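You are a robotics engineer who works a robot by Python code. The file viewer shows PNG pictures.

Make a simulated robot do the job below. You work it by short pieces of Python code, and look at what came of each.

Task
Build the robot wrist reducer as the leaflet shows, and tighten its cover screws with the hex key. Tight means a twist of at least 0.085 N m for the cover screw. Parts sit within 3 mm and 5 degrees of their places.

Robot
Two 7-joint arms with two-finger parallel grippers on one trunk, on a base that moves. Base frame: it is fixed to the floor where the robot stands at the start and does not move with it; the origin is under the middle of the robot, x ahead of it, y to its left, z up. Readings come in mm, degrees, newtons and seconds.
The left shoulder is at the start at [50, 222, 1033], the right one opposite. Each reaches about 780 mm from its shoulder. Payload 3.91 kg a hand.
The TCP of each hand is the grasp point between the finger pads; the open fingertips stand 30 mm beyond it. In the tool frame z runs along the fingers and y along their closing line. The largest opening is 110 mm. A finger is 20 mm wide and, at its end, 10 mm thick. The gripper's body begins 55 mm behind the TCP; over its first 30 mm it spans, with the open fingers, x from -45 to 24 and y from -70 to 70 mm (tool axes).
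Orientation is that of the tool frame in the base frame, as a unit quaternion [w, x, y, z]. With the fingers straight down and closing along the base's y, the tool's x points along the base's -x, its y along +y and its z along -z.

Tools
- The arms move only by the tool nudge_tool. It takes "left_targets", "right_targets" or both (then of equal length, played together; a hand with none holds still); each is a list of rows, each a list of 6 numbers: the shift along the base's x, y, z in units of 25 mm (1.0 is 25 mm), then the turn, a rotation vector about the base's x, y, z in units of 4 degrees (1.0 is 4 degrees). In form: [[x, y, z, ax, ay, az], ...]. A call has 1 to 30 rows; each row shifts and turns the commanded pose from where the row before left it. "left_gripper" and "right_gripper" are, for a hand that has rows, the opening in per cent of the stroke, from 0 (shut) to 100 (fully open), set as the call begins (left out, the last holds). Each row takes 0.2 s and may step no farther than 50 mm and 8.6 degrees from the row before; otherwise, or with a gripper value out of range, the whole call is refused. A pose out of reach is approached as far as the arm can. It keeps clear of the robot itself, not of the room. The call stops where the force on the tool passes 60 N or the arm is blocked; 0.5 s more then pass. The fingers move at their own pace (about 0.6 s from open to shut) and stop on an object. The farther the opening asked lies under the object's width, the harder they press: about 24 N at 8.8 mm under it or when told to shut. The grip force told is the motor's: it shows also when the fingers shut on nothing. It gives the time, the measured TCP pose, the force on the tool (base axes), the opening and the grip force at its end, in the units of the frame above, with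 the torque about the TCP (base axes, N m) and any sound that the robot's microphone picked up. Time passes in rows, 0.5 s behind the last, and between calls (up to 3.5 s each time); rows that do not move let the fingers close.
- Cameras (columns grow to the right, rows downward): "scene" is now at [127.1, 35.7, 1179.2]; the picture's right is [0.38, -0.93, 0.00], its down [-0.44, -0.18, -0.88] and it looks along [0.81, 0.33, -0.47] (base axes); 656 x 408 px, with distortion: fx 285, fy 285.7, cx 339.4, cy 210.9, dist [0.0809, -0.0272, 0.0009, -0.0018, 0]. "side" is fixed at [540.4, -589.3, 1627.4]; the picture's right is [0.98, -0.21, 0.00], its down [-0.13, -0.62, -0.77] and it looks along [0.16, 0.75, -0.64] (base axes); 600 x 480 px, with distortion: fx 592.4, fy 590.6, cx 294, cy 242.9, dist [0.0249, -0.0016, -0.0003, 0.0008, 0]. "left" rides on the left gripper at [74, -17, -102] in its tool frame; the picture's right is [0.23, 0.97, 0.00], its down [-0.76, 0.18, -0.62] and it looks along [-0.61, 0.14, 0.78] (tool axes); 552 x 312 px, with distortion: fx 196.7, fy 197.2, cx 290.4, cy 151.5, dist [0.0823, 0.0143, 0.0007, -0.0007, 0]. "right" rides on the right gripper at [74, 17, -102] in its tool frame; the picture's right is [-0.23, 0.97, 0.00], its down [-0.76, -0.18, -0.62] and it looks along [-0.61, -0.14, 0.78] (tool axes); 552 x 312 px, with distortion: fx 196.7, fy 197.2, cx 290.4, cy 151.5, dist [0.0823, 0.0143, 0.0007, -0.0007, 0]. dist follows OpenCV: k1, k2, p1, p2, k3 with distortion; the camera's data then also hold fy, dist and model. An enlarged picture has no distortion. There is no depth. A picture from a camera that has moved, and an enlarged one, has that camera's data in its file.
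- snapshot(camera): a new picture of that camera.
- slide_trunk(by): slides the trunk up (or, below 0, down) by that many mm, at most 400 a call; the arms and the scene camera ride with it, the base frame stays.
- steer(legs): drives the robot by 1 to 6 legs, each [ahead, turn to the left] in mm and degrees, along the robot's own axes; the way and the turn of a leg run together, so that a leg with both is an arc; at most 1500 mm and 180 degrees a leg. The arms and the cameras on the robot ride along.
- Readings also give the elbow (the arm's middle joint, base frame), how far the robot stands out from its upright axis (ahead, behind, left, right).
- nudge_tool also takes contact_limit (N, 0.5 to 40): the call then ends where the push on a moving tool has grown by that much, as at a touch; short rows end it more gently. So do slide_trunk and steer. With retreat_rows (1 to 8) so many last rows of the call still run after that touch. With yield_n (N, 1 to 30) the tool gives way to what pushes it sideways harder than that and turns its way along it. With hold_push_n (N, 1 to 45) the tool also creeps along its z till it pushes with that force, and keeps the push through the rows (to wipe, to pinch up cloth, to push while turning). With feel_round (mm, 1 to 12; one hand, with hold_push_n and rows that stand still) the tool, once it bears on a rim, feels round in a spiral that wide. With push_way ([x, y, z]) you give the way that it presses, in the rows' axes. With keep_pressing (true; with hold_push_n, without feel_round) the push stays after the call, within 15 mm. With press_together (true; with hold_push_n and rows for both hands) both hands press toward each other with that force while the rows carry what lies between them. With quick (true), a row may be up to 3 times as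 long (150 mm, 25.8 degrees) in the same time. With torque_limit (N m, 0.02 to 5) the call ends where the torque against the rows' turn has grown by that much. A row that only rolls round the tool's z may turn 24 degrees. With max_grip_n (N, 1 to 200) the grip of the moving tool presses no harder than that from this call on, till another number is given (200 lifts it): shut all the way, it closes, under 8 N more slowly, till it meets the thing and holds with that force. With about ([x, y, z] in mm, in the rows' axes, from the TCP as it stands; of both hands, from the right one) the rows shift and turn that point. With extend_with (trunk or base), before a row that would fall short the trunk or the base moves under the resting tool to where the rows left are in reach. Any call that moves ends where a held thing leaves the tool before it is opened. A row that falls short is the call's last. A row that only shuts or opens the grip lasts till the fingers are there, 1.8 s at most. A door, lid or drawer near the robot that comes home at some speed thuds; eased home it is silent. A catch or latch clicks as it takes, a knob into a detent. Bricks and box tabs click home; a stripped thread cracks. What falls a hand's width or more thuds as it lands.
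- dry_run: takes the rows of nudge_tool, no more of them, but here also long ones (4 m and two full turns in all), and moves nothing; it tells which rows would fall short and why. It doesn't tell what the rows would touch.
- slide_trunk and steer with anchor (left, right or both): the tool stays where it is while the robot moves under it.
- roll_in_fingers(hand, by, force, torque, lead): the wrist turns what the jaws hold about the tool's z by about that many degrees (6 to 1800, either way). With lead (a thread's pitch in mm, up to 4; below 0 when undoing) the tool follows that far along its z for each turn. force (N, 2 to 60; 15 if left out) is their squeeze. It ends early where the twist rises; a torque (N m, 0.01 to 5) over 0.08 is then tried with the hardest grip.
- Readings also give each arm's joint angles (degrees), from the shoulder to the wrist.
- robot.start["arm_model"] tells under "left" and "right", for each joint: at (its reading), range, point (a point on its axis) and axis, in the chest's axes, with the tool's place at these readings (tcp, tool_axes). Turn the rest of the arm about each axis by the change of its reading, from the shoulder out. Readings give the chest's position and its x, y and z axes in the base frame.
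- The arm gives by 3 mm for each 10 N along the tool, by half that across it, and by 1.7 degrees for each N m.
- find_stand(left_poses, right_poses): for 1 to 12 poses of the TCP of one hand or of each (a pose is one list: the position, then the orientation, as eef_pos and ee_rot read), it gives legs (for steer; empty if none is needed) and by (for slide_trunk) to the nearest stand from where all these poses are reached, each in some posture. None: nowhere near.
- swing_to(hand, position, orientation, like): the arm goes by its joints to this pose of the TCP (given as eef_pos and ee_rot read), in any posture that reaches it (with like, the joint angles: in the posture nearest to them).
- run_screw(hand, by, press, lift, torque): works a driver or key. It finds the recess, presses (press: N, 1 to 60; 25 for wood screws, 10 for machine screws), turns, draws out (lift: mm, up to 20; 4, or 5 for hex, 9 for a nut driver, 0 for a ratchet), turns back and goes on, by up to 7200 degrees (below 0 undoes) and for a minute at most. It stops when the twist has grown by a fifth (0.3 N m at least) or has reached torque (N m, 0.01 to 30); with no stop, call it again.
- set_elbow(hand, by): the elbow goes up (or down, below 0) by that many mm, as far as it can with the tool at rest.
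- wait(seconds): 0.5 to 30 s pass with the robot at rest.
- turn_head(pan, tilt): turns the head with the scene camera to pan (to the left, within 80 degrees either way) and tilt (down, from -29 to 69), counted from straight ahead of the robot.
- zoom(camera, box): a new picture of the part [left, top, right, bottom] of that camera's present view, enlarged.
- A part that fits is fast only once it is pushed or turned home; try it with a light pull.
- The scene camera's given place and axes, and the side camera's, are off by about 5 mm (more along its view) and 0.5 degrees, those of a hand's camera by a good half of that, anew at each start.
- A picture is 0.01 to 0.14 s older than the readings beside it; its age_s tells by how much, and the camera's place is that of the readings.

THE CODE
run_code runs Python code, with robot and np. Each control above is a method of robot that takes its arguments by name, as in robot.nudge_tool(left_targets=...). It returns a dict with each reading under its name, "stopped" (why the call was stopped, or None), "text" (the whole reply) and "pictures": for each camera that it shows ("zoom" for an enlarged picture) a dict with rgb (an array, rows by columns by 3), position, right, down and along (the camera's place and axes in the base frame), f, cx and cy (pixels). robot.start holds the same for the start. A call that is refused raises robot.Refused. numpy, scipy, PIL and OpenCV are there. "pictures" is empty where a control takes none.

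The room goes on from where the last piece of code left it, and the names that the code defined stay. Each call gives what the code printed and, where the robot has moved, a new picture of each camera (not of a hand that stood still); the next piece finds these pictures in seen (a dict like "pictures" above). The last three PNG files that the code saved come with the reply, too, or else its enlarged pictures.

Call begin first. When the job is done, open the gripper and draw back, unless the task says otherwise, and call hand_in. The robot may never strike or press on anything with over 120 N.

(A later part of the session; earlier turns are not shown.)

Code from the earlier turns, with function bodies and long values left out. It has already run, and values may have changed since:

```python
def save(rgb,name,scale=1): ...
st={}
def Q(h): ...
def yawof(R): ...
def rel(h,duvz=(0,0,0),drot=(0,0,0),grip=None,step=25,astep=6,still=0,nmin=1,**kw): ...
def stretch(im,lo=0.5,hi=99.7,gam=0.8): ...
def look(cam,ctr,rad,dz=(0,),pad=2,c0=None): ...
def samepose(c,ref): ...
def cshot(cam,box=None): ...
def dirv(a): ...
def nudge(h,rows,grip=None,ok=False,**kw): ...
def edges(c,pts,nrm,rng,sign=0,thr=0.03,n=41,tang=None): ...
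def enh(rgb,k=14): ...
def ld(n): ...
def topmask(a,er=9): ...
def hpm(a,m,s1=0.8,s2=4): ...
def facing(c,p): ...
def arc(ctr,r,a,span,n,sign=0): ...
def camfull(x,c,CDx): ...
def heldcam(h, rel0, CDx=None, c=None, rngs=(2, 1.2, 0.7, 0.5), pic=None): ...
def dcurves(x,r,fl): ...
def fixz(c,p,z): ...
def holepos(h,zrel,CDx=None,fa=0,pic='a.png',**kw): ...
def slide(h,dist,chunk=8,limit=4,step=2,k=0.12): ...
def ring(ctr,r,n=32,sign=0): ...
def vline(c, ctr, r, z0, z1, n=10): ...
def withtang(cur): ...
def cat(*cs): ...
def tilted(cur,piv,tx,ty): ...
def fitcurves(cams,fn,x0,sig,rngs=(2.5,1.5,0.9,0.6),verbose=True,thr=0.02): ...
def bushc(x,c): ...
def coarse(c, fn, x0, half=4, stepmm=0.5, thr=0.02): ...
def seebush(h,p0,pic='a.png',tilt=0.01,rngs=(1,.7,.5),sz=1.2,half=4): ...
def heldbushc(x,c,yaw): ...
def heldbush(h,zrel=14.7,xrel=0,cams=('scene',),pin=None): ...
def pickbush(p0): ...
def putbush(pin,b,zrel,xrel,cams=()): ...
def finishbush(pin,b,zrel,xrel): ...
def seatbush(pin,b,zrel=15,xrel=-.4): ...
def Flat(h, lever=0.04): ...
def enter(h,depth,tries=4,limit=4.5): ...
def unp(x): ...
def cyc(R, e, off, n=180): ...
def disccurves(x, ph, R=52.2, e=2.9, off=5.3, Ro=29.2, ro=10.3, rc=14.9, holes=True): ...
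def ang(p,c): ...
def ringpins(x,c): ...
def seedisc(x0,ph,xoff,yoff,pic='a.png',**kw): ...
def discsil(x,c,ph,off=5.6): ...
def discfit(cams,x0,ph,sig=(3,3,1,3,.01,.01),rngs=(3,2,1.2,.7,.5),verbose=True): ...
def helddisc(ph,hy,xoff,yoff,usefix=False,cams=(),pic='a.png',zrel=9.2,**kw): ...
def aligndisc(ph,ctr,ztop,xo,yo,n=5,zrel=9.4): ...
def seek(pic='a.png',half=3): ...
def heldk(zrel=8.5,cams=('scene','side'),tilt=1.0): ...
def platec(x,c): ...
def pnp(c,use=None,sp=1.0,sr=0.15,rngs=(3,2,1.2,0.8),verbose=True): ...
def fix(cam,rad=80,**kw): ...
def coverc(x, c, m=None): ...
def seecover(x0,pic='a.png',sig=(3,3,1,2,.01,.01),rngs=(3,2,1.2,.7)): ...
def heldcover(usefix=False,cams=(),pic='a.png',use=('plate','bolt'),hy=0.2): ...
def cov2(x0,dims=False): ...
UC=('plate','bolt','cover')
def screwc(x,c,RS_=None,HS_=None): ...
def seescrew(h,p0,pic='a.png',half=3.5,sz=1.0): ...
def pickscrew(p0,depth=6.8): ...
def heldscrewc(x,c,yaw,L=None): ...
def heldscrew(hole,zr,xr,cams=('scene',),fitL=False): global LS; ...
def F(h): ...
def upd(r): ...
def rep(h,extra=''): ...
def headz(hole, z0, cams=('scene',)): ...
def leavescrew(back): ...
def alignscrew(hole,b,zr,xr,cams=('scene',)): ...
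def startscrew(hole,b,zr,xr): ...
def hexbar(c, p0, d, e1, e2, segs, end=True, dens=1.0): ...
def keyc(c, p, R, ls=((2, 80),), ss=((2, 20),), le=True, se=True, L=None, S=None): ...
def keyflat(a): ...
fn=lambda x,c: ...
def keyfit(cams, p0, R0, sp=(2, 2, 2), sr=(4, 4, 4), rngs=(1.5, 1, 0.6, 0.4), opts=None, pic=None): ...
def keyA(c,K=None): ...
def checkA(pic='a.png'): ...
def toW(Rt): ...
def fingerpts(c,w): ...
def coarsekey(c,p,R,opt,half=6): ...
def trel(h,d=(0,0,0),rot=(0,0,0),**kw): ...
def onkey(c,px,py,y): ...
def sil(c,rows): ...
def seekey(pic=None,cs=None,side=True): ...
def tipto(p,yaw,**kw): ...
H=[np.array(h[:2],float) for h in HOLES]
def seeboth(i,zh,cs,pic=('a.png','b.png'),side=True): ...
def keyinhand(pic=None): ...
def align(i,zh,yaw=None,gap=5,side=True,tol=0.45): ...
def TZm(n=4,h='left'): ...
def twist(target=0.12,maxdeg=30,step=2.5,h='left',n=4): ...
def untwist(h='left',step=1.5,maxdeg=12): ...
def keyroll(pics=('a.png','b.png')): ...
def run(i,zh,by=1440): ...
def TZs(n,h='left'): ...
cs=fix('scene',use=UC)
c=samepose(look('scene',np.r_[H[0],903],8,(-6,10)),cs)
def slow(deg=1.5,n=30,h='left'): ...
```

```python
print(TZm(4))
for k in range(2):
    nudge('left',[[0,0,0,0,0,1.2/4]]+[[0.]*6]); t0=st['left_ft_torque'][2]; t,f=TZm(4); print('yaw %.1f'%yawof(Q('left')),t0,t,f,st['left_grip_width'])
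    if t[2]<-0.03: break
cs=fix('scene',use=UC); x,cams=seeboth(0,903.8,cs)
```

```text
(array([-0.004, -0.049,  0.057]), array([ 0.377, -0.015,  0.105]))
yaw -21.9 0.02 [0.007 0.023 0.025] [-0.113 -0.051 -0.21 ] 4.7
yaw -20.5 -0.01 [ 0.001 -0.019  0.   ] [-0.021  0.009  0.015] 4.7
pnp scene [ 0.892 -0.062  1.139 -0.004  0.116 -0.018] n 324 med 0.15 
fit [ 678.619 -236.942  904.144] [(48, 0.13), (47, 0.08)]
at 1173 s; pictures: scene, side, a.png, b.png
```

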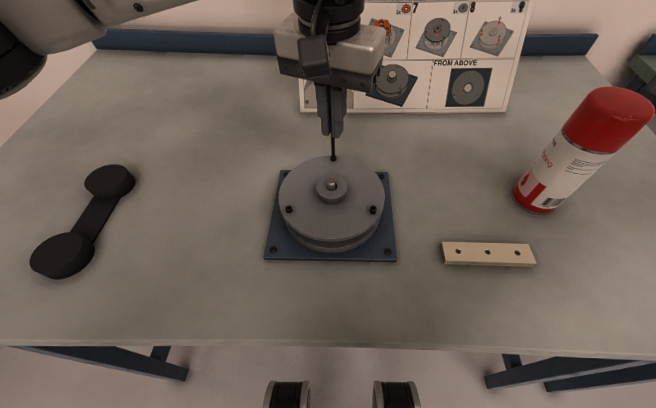

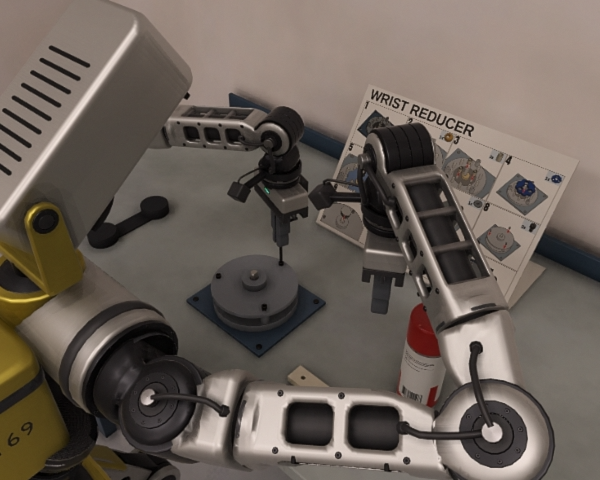

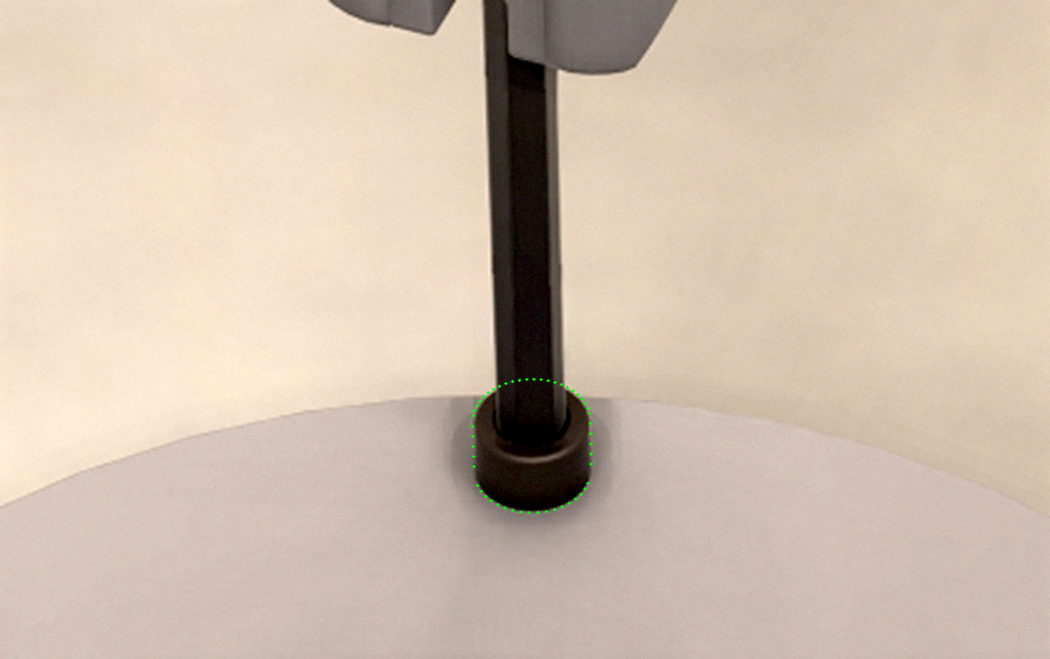

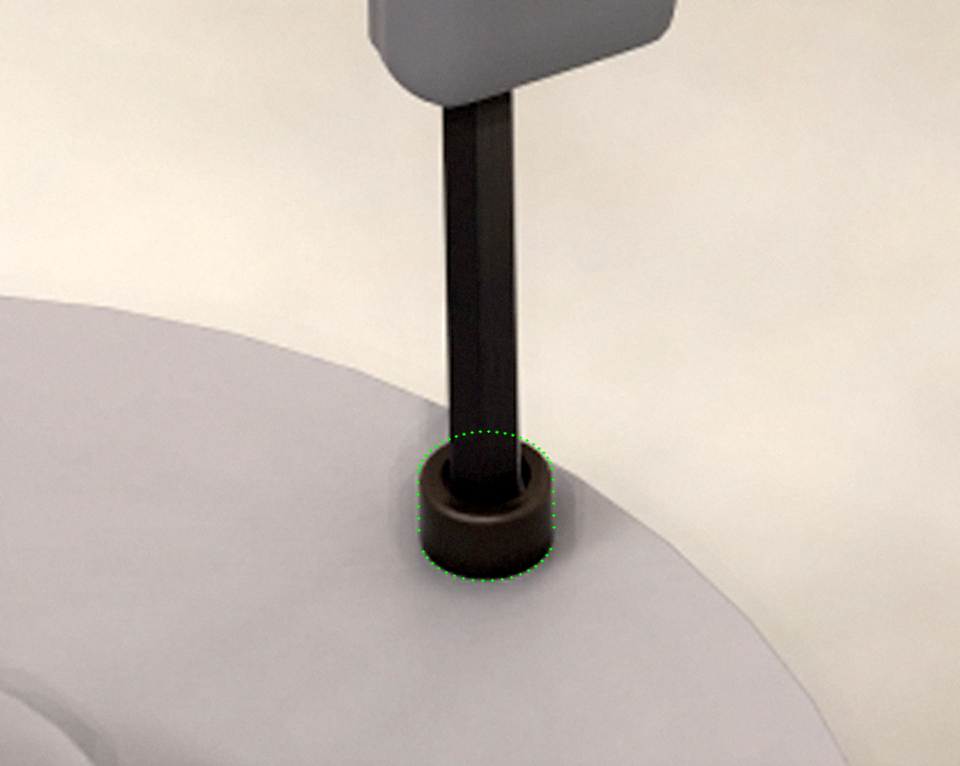

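```python
rel('left',(0,0,9),step=1.2,contact_limit=8,still=2); rep('left')
cs=fix('scene',use=UC); x,cams=seeboth(0,903.8,cs); seekey(None,cs); keyinhand('c.png');
```

```text
L uvz [ 679.197 -235.862  993.6  ] yaw -20.4 tilt [-0.984 -0.385] F [ 0.258 -0.567 -0.23 ] T [ 0.03  -0.009 -0.02 ] w 4.7 g 24.3 stop  
pnp scene [ 0.943 -0.13   1.117  0.004  0.12  -0.013] n 327 med 0.15 
fit [ 678.609 -236.953  904.079] [(46, 0.13), (50, 0.12)]
fit [ 0.324 -0.374 -0.047  0.397  0.122 -0.097] [(66, 0.04), (62, 0.05)]
tip [ 678.84  -236.341  909.375] fk [ 678.732 -236.68   910.702] axis tilt [-0.201 -0.388] tool tilt [-1.039 -0.284] yaw -20.553431302838938
fit [-0.458 -0.033  0.001 -0.002 -0.    -0.002] [(37, 0.21)]
tip in tool [-0.142  0.633 83.806]
at 1175 s; pictures: scene, left, side, a.png, b.png, c.png
```

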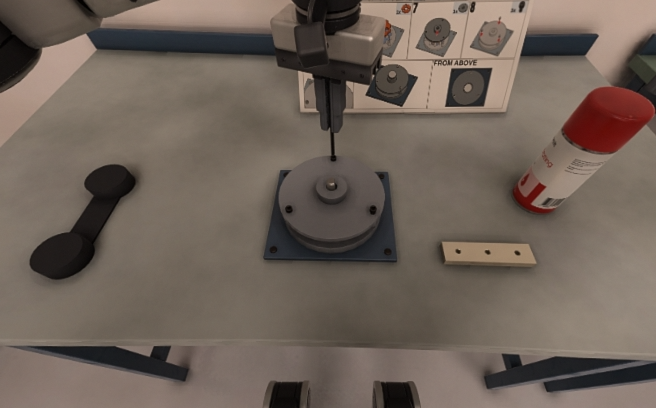

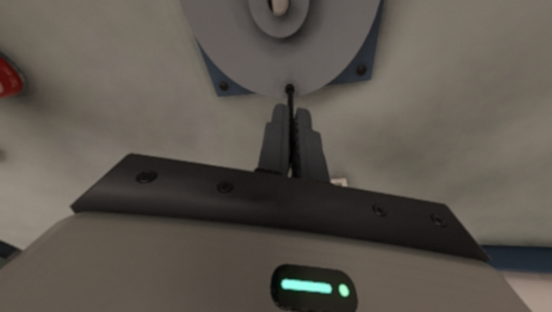

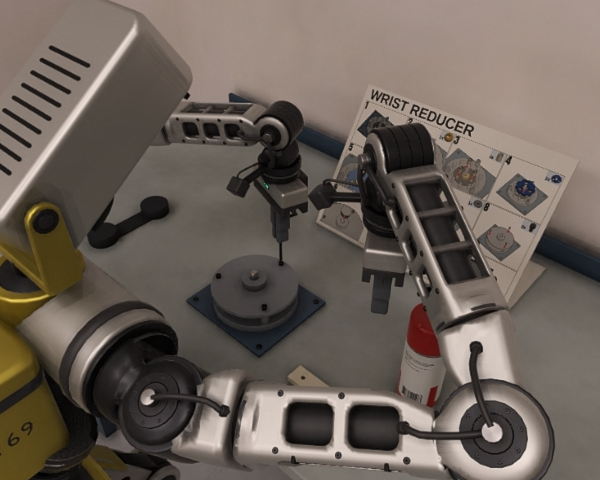

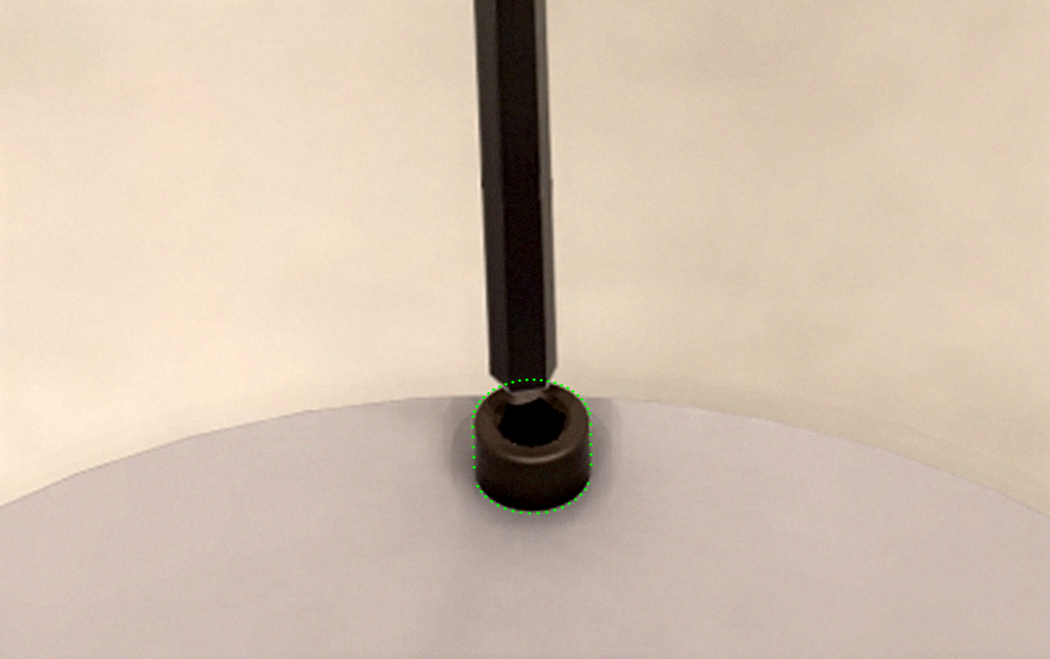

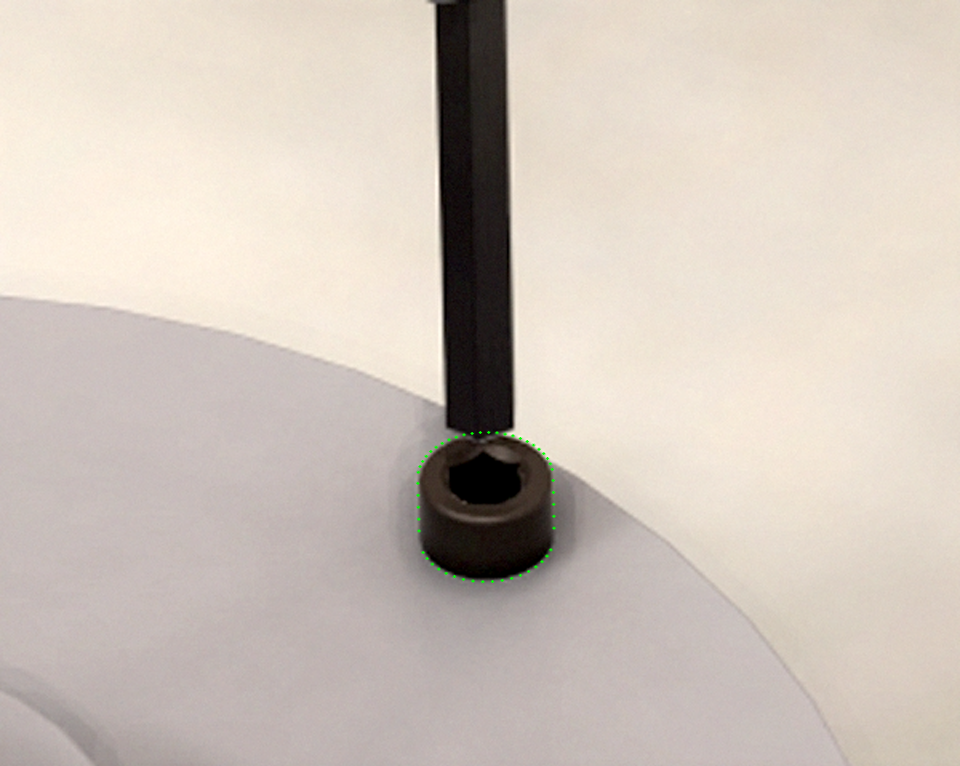

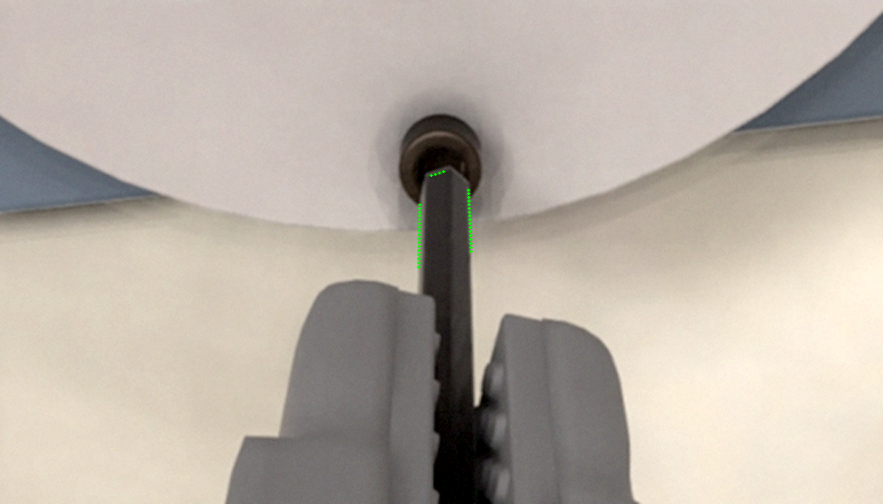

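```python
rel('left',(0,0,42),step=12); rel('left',drot=(0,0,150),astep=8)
tipto((H[2][0]+4,H[2][1]-1,950),130,step=15); tipto((H[2][0],H[2][1]-1,914),130,step=5,contact_limit=4,still=2); rep('left'); print(st['left_joint angles'])
x=align(2,907)
```

```text
L uvz [ 577.418 -294.732  997.8  ] yaw 130.0 tilt [-0.168  0.156] F [ 0.162 -0.375 -0.09 ] T [-0.022  0.004 -0.03 ] w 4.7 g 23.7 stop  
[104.5, 8.3, -90.3, 99.4, -75.5, 89.6, 41.1]
fit [-0.02   0.285  0.552  0.195  0.017  0.06 ] [(62, 0.07), (66, 0.08)]
tip [ 577.582 -294.415  913.734] fk [ 577.571 -296.397  915.094] axis tilt [-0.56   0.656] tool tilt [-0.104  0.103] yaw 130.00789608552932
fit [ 576.387 -293.121  907.273] [(50, 0.13), (49, 0.12)]
to go [-1.195  1.294 -1.461]
fit [ 0.573  0.046  1.449  0.167 -0.049  0.046] [(61, 0.08), (66, 0.09)]
tip [ 575.923 -292.827  907.127] fk [ 576.503 -294.07   912.765] axis tilt [-0.458  0.638] tool tilt [-0.065  0.117] yaw 129.96445762815242
fit [ 576.391 -293.145  907.368] [(50, 0.16), (45, 0.11)]
to go [ 0.468 -0.318  5.241]
fit [-0.061  0.215  0.775  0.23   0.052  0.055] [(62, 0.07), (66, 0.08)]
tip [ 577.105 -293.17   916.722] fk [ 575.958 -293.539  918.169] axis tilt [-0.644  0.707] tool tilt [-0.138  0.15 ] yaw 129.99218801212007
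fit [ 576.386 -293.152  907.331] [(52, 0.1), (52, 0.1)]
to go [-0.719  0.018 -4.391]
at 1188 s; pictures: scene, left, side, a.png, b.png
```

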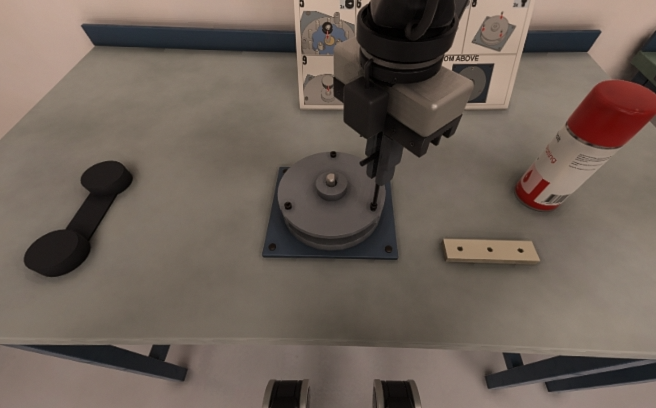

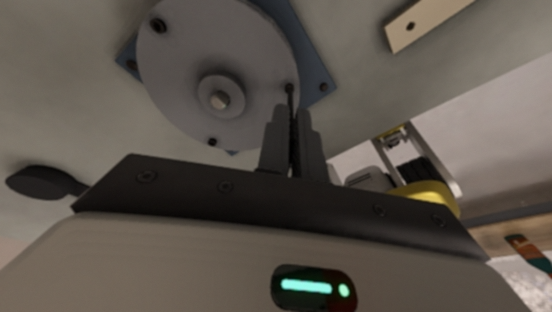

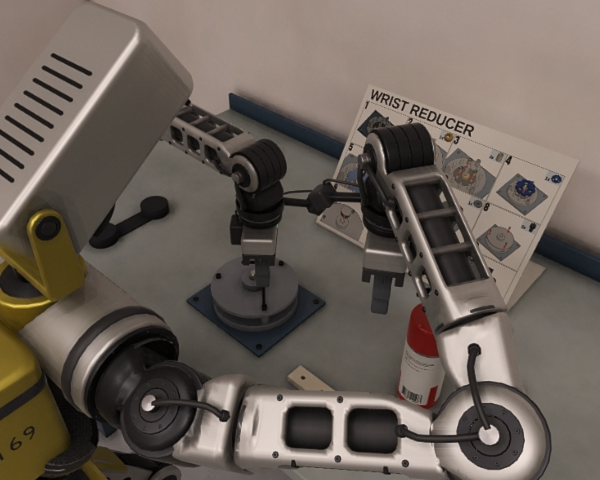

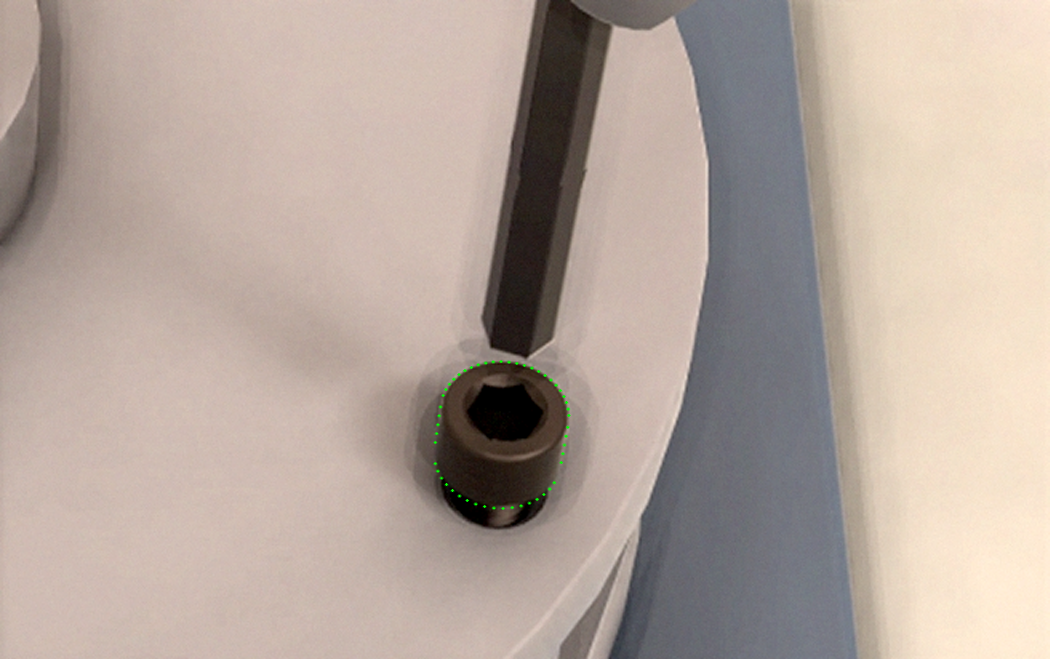

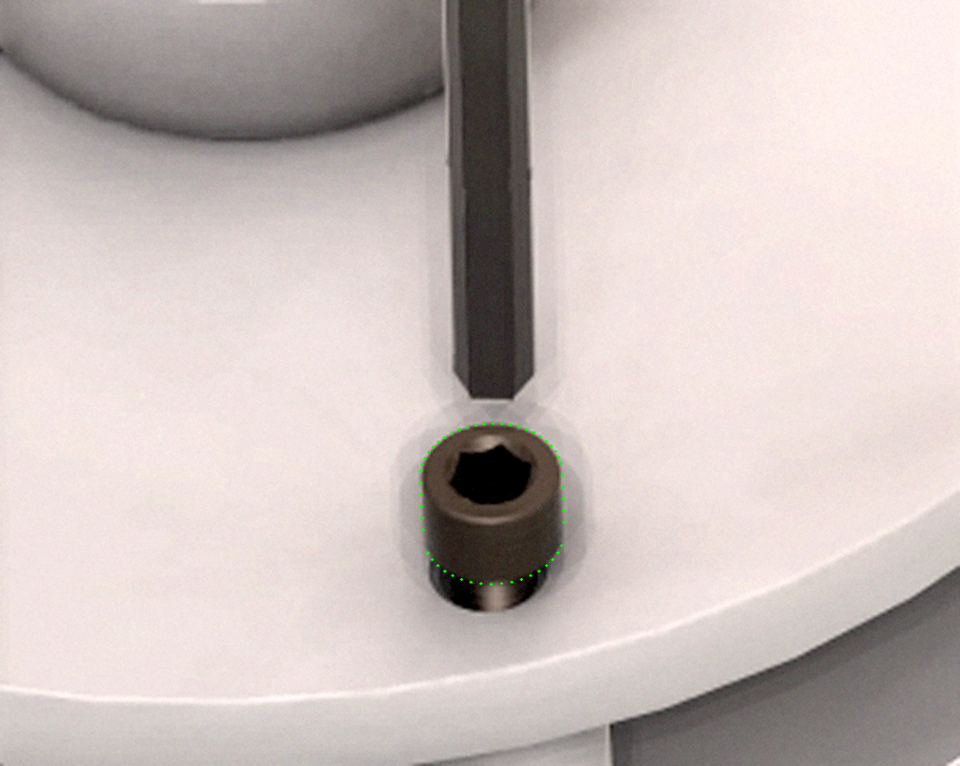

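```python
rep('left')
r,x=run(2,905.3)
```

```text
L uvz [ 576.268 -294.276  995.4  ] yaw 129.9 tilt [-0.09  0.24] F [-0.018 -0.024 -0.18 ] T [ 0.046 -0.021 -0.01 ] w 4.7 g 23.8 stop  
head pan, tilt: [0.0, 55.0]
turned: 341.0
L uvz [ 576.585 -293.149  995.4  ] yaw -48.3 tilt [-0.196  0.639] F [-0.14  -0.023  0.5  ] T [-0.02 -0.01  0.01] w 4.7 g 23.9 stop  
pnp scene [ 0.929 -0.303  0.813  0.015  0.114  0.007] n 301 med 0.13 
fit [ 576.337 -293.084  905.272] [(47, 0.15), (50, 0.16)]
at 1245 s; pictures: scene, left, side, a.png, b.png
```

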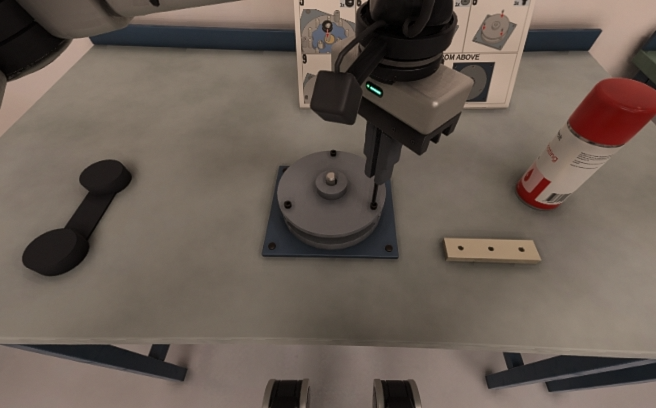

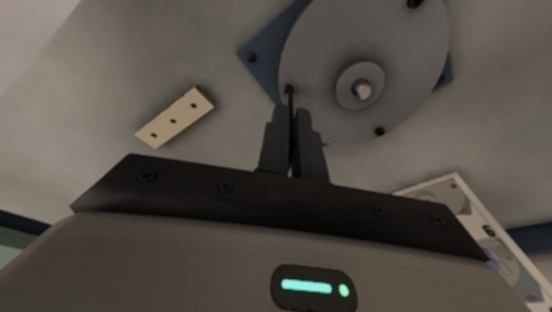

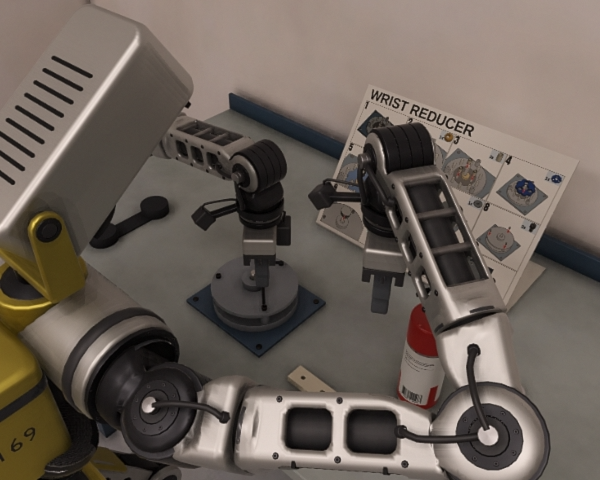

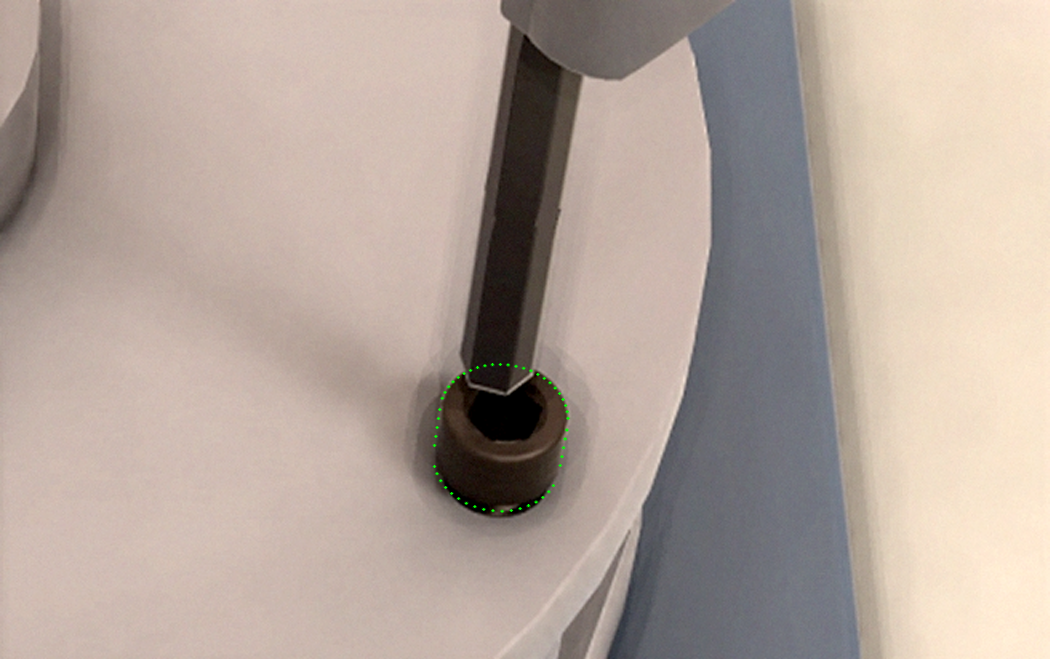

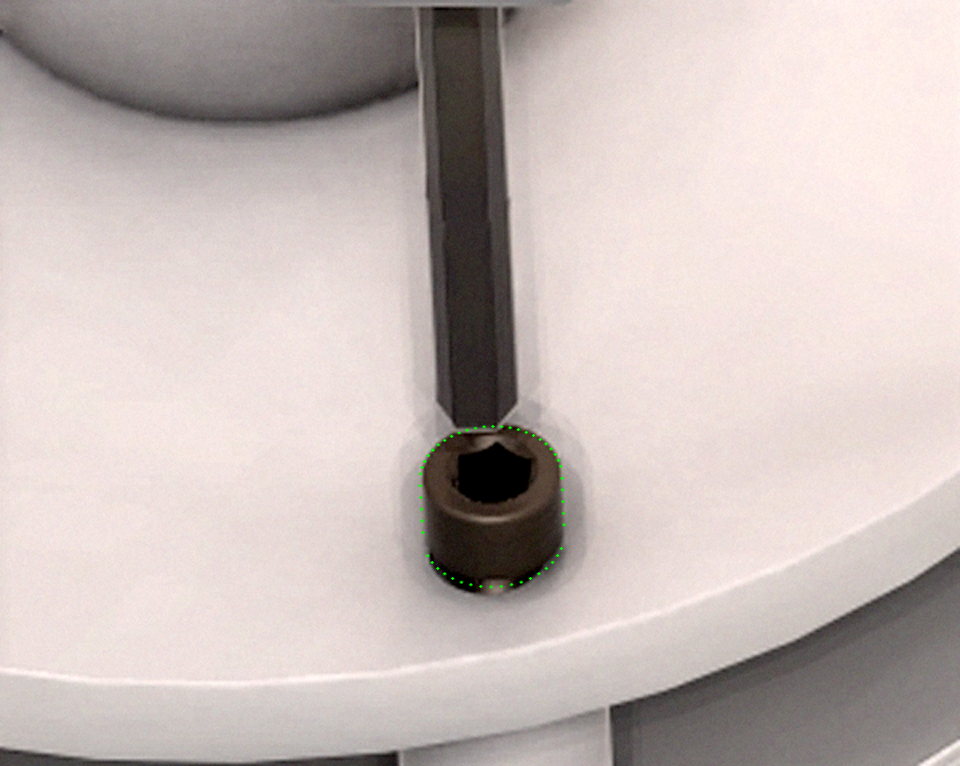

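```python
x=align(2,905.2,gap=6.5)
r,x=run(2,904.1)
```

```text
fit [ 0.011 -0.312  0.894  0.148  0.027  0.056] [(62, 0.07), (66, 0.07)]
tip [ 576.581 -292.47   912.642] fk [ 576.139 -292.892  914.926] axis tilt [ 0.082 -0.471] tool tilt [-0.362  0.107] yaw -48.414124887347754
fit [ 576.23  -293.094  905.486] [(46, 0.14), (52, 0.1)]
to go [-0.351 -0.624 -0.656]
fit [-0.258 -0.101 -0.821  0.28   0.054  0.059] [(62, 0.09), (66, 0.08)]
tip [ 576.525 -292.429  911.251] fk [ 577.586 -293.853  912.841] axis tilt [ 0.22  -0.394] tool tilt [-0.341  0.116] yaw -48.26242885668732
fit [ 576.216 -293.105  905.497] [(47, 0.15), (48, 0.09)]
to go [-0.309 -0.676  0.746]
fit [-0.187 -0.09  -0.06   0.274  0.057  0.056] [(62, 0.08), (66, 0.08)]
tip [ 576.601 -293.493  911.259] fk [ 577.182 -295.048  911.928] axis tilt [ 0.184 -0.43 ] tool tilt [-0.374  0.086] yaw -48.31140229468137
fit [ 576.214 -293.086  905.433] [(49, 0.12), (47, 0.12)]
to go [-0.387  0.407  0.674]
head pan, tilt: [0.0, 55.0]
turned: 505.0
stopped: the twist has grown
L uvz [ 575.867 -292.263  984.   ] yaw 107.1 tilt [ 0.575 -0.997] F [-0.419 -0.069  0.1  ] T [-0.005  0.028  0.01 ] w 4.7 g 24.1 stop the twist has grown 
pnp scene [ 0.766 -0.295  0.772  0.01   0.102 -0.   ] n 293 med 0.14 
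fit [ 576.361 -293.128  904.152] [(49, 0.12), (49, 0.1)]
at 1303 s; pictures: scene, left, side, a.png, b.png
```

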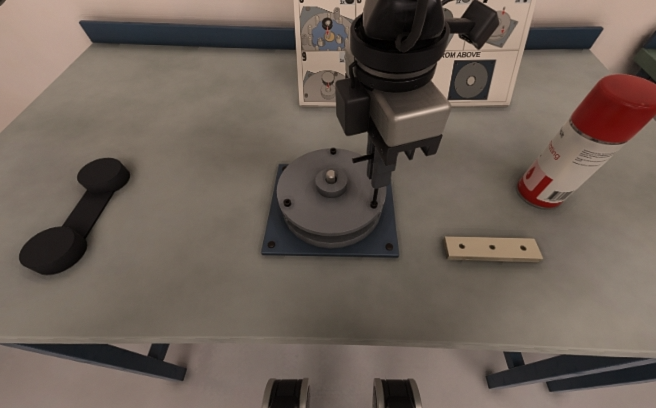

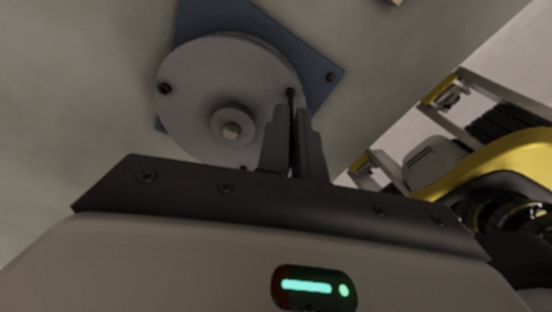

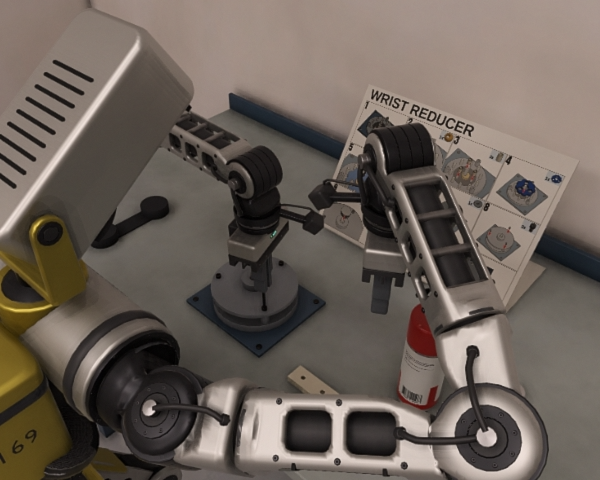

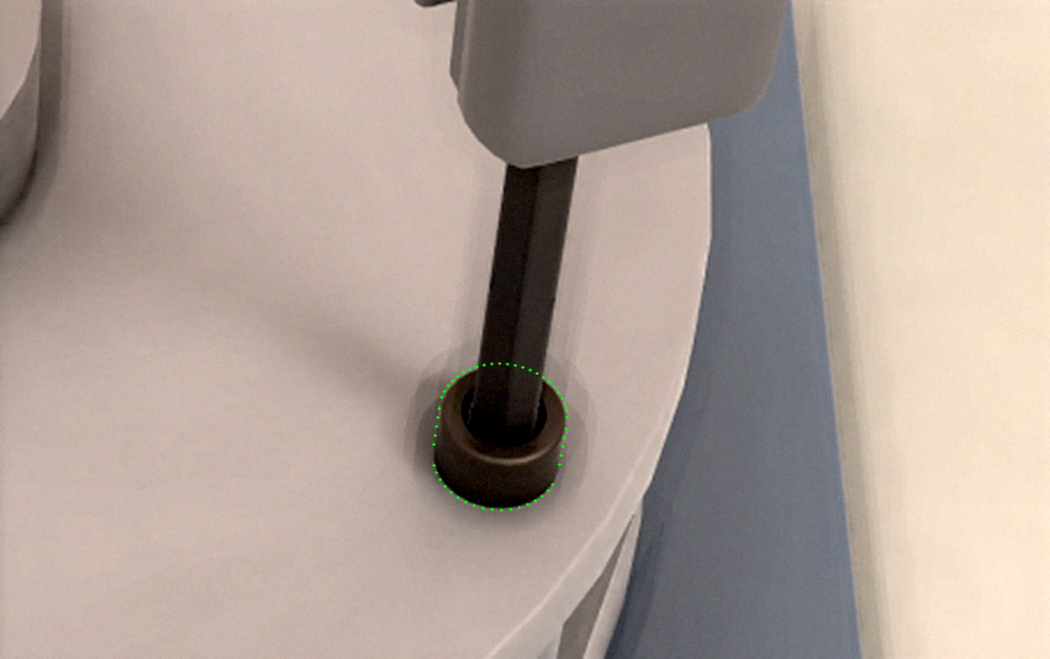

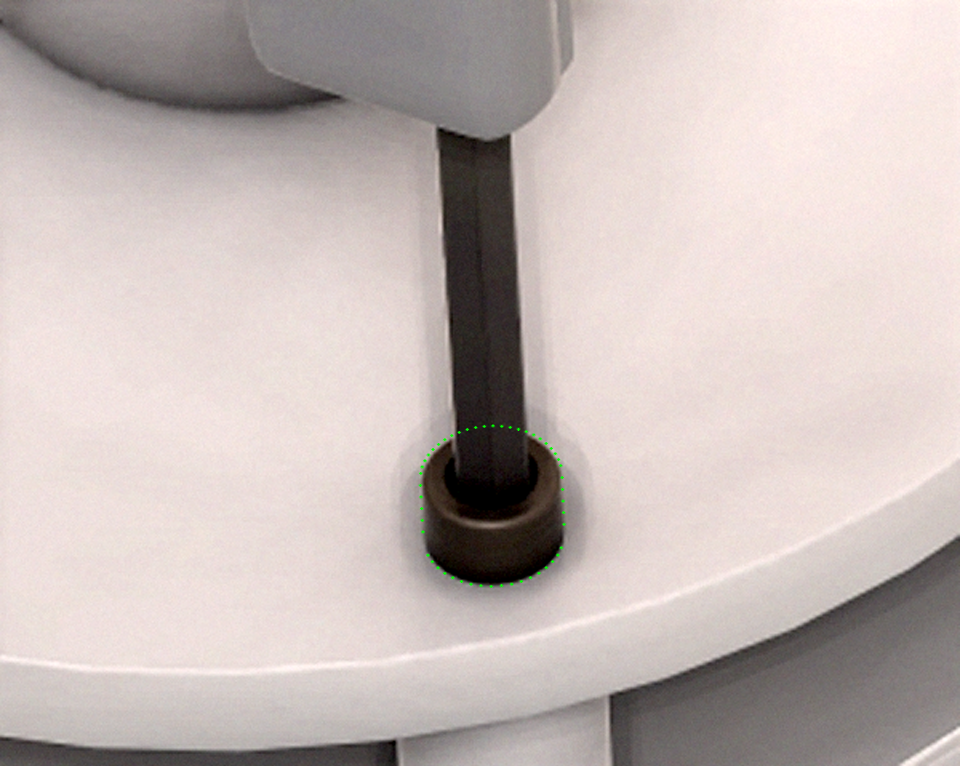

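```python
print(TZs(5))
log=[]
for k in range(14):
    nudge('left',[[0,0,0,0,0,-2.5/8]]*2+[[0.]*6]); t0=st['left_ft_torque'][2]
    t=TZs(4); log.append((t0,t.mean())); print('yaw %.1f'%yawof(Q('left')),t0,t,'mean',t.mean().round(3),'w',st['left_grip_width'],F('left').round(1))
    if len(log)>3 and np.mean([l[1] for l in log[-2:]])>=0.115: break
    if t0>0.27: break
```

```text
[-0.01 -0.02  0.    0.01 -0.01]
yaw 104.8 0.0 [-0.01  0.02 -0.03 -0.03] mean -0.012 w 4.7 [-0.  -0.   2.6]
yaw 101.8 -0.03 [ 0.   -0.02  0.   -0.03] mean -0.012 w 4.7 [-0.7 -0.1  0.1]
yaw 99.7 0.02 [0.02 0.06 0.01 0.02] mean 0.028 w 4.7 [-0.9 -0.3  0.1]
yaw 97.1 0.07 [0.05 0.03 0.05 0.  ] mean 0.032 w 4.7 [-2.4 -0.1 -0.4]
yaw 94.5 0.09 [ 0.05  0.02  0.02 -0.01] mean 0.02 w 4.7 [-2.3  0.2  0.2]
yaw 91.9 0.11 [0.04 0.06 0.07 0.02] mean 0.048 w 4.7 [-1.1 -0.2 -0.1]
yaw 89.6 0.09 [0.08 0.09 0.06 0.04] mean 0.067 w 4.7 [-1.5 -0.2 -0.3]
yaw 86.8 0.12 [0.01 0.03 0.06 0.02] mean 0.03 w 4.7 [-0.4 -0.3 -0.2]
yaw 84.4 0.1 [0.09 0.05 0.05 0.04] mean 0.058 w 4.7 [-0.3 -0.1 -0.3]
yaw 81.8 0.13 [0.12 0.06 0.04 0.06] mean 0.07 w 4.7 [0.3 0.1 0.4]
yaw 79.4 0.12 [ 0.03  0.05  0.05 -0.01] mean 0.03 w 4.7 [-0.1 -0.1  0.2]
yaw 76.7 0.12 [0.06 0.05 0.02 0.02] mean 0.038 w 4.7 [-0.4  0.1  0.1]
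yaw 74.1 0.15 [0.06 0.07 0.05 0.02] mean 0.05 w 4.7 [-0.2 -0.  -0.1]
yaw 72.0 0.11 [0.08 0.04 0.08 0.04] mean 0.06 w 4.7 [0.3 0.1 0. ]
at 1345 s; pictures: scene, left, side
```

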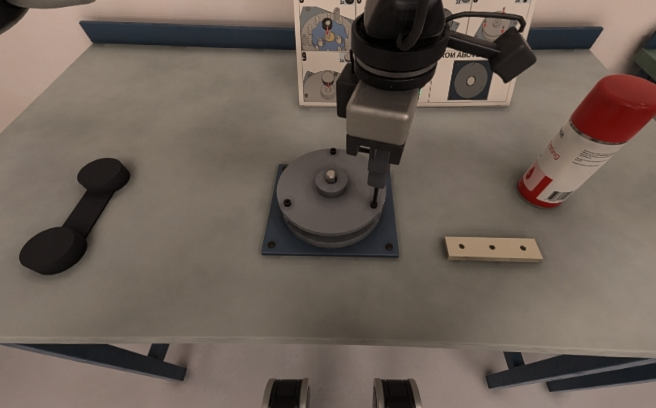

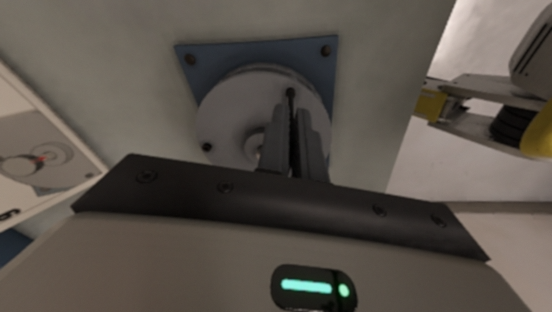

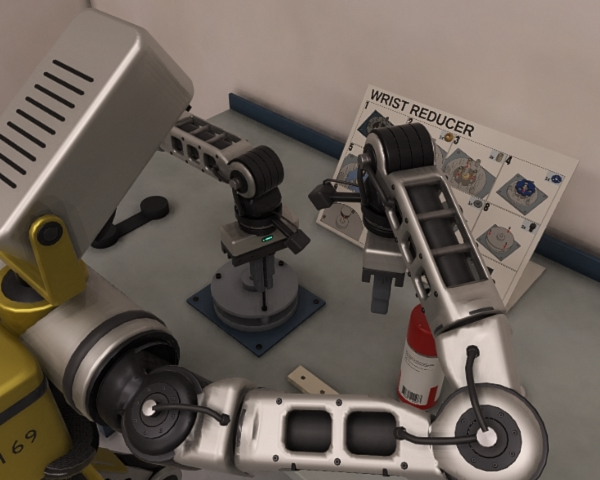

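```python
std=set(l.split(':')[0] for l in st['text'].split('\n'))
print({k:v for k,v in st.items() if k not in std and k!='text'})
print(list(st.keys()))
```

```text
{'stopped': None, "left joints allow a turn about the tool's z of": [150.0, -220.0], "right joints allow a turn about the tool's z of": [240.0, -110.0], 'stopped in row 5 (right hand)': 'the held thing left the tool; the commanded pose is now the measured one', 'stopped in row 9 (right hand)': "the force on the tool changed by as much as was asked; the commanded pose now lies on the row's line, as far along as the tool got", 'stopped in row 12 (right hand)': "the force on the tool changed by as much as was asked; the commanded pose now lies on the row's line, as far along as the tool got", 'stopped in row 11 (right hand)': "the force on the tool changed by as much as was asked; the commanded pose now lies on the row's line, as far along as the tool got", 'stopped in row 3 (right hand)': "the force on the tool changed by as much as was asked; the commanded pose now lies on the row's line, as far along as the tool got", 'stopped in row 7 (right hand)': "the force on the tool changed by as much as was asked; the commanded pose now lies on the row's line, as far along as the tool got", 'stopped in row 12 (left hand)': "the force on the tool changed by as much as was asked; the commanded pose now lies on the row's line, as far along as the tool got", 'stopped in row 8 (left hand)': "the force on the tool changed by as much as was asked; the commanded pose now lies on the row's line, as far along as the tool got", 'stopped in row 13 (left hand)': "the force on the tool changed by as much as was asked; the commanded pose now lies on the row's line, as far along as the tool got", 'stopped in row 6 (right hand)': "the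 force on the tool changed by as much as was asked; the commanded pose now lies on the row's line, as far along as the tool got", 'stopped in row 10 (right hand)': "the force on the tool changed by as much as was asked; the commanded pose now lies on the row's line, as far along as the tool got", 'turned': 505.0, 'stopped in row 4 (left hand)': "the force on the tool changed by as much as was asked; the commanded pose now lies on the row's line, as far along as the tool got"}
['stopped', 'text', 'clock', 'left_eef_pos', 'left_ee_rot', 'left_force', 'left_ft_torque', 'left_grip_width', 'left_grasp_force', 'left_joint angles', 'left_elbow', 'right_eef_pos', 'right_ee_rot', 'right_force', 'right_ft_torque', 'right_grip_width', 'right_grasp_force', 'right_joint angles', 'right_elbow', 'trunk travel left (down, up)', 'robot x, y, heading', 'stands out', 'chest position', 'chest axes', 'head pan, tilt', "left joints allow a turn about the tool's z of", "right joints allow a turn about the tool's z of", 'stopped in row 5 (right hand)', 'stopped in row 9 (right hand)', 'stopped in row 12 (right hand)', 'stopped in row 11 (right hand)', 'stopped in row 3 (right hand)', 'stopped in row 7 (right hand)', 'stopped in row 12 (left hand)', 'stopped in row 8 (left hand)', 'stopped in row 13 (left hand)', 'stopped in row 6 (right hand)', 'stopped in row 10 (right hand)', 'turned', 'stopped in row 4 (left hand)', 'left_mean force', 'right_mean force']
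at 1345 s; pictures: none, as the robot has not moved
```

```python
def steps(n,goal=0.115,step=2.5):
    log=[]
    for k in range(n):
        nudge('left',[[0,0,0,0,0,-step/8]]*2+[[0.]*6]); t0=st['left_ft_torque'][2]
        t=TZs(4); log.append((t0,t.mean())); print('yaw %.1f'%yawof(Q('left')),t0,t,'mean',t.mean().round(3),'w',st['left_grip_width'],F('left').round(1))
        if len(log)>1 and np.mean([l[1] for l in log[-2:]])>=goal: break
        if t0>0.27: break
steps(14)
cs=fix('scene',use=UC); x,cams=seeboth(2,903.8,cs)
```

```text
yaw 69.6 0.17 [0.14 0.08 0.06 0.09] mean 0.092 w 4.7 [-0.6  0.  -0.2]
yaw 67.0 0.19 [0.13 0.07 0.07 0.07] mean 0.085 w 4.7 [-0.2 -0.1  0. ]
yaw 64.3 0.12 [0.13 0.12 0.12 0.06] mean 0.108 w 4.7 [ 0.  -0.2 -0.1]
yaw 62.0 0.17 [0.05 0.06 0.08 0.04] mean 0.058 w 4.7 [-0.   0.1  0. ]
yaw 59.5 0.18 [0.16 0.09 0.09 0.05] mean 0.097 w 4.7 [ 0.1 -0.2 -0.2]
yaw 56.7 0.17 [0.13 0.12 0.13 0.11] mean 0.122 w 4.6 [ 2.1  0.  -0.1]
yaw 54.3 0.15 [0.13 0.11 0.08 0.09] mean 0.103 w 4.8 [-0.1  1.2  0. ]
yaw 52.0 0.21 [0.19 0.13 0.13 0.1 ] mean 0.138 w 4.8 [0. 1. 0.]
pnp scene [ 0.775 -0.271  0.782  0.012  0.094 -0.007] n 305 med 0.13 
fit [ 576.342 -293.112  904.264] [(45, 0.13), (47, 0.08)]
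at 1367 s; pictures: scene, left, side, a.png, b.png
```

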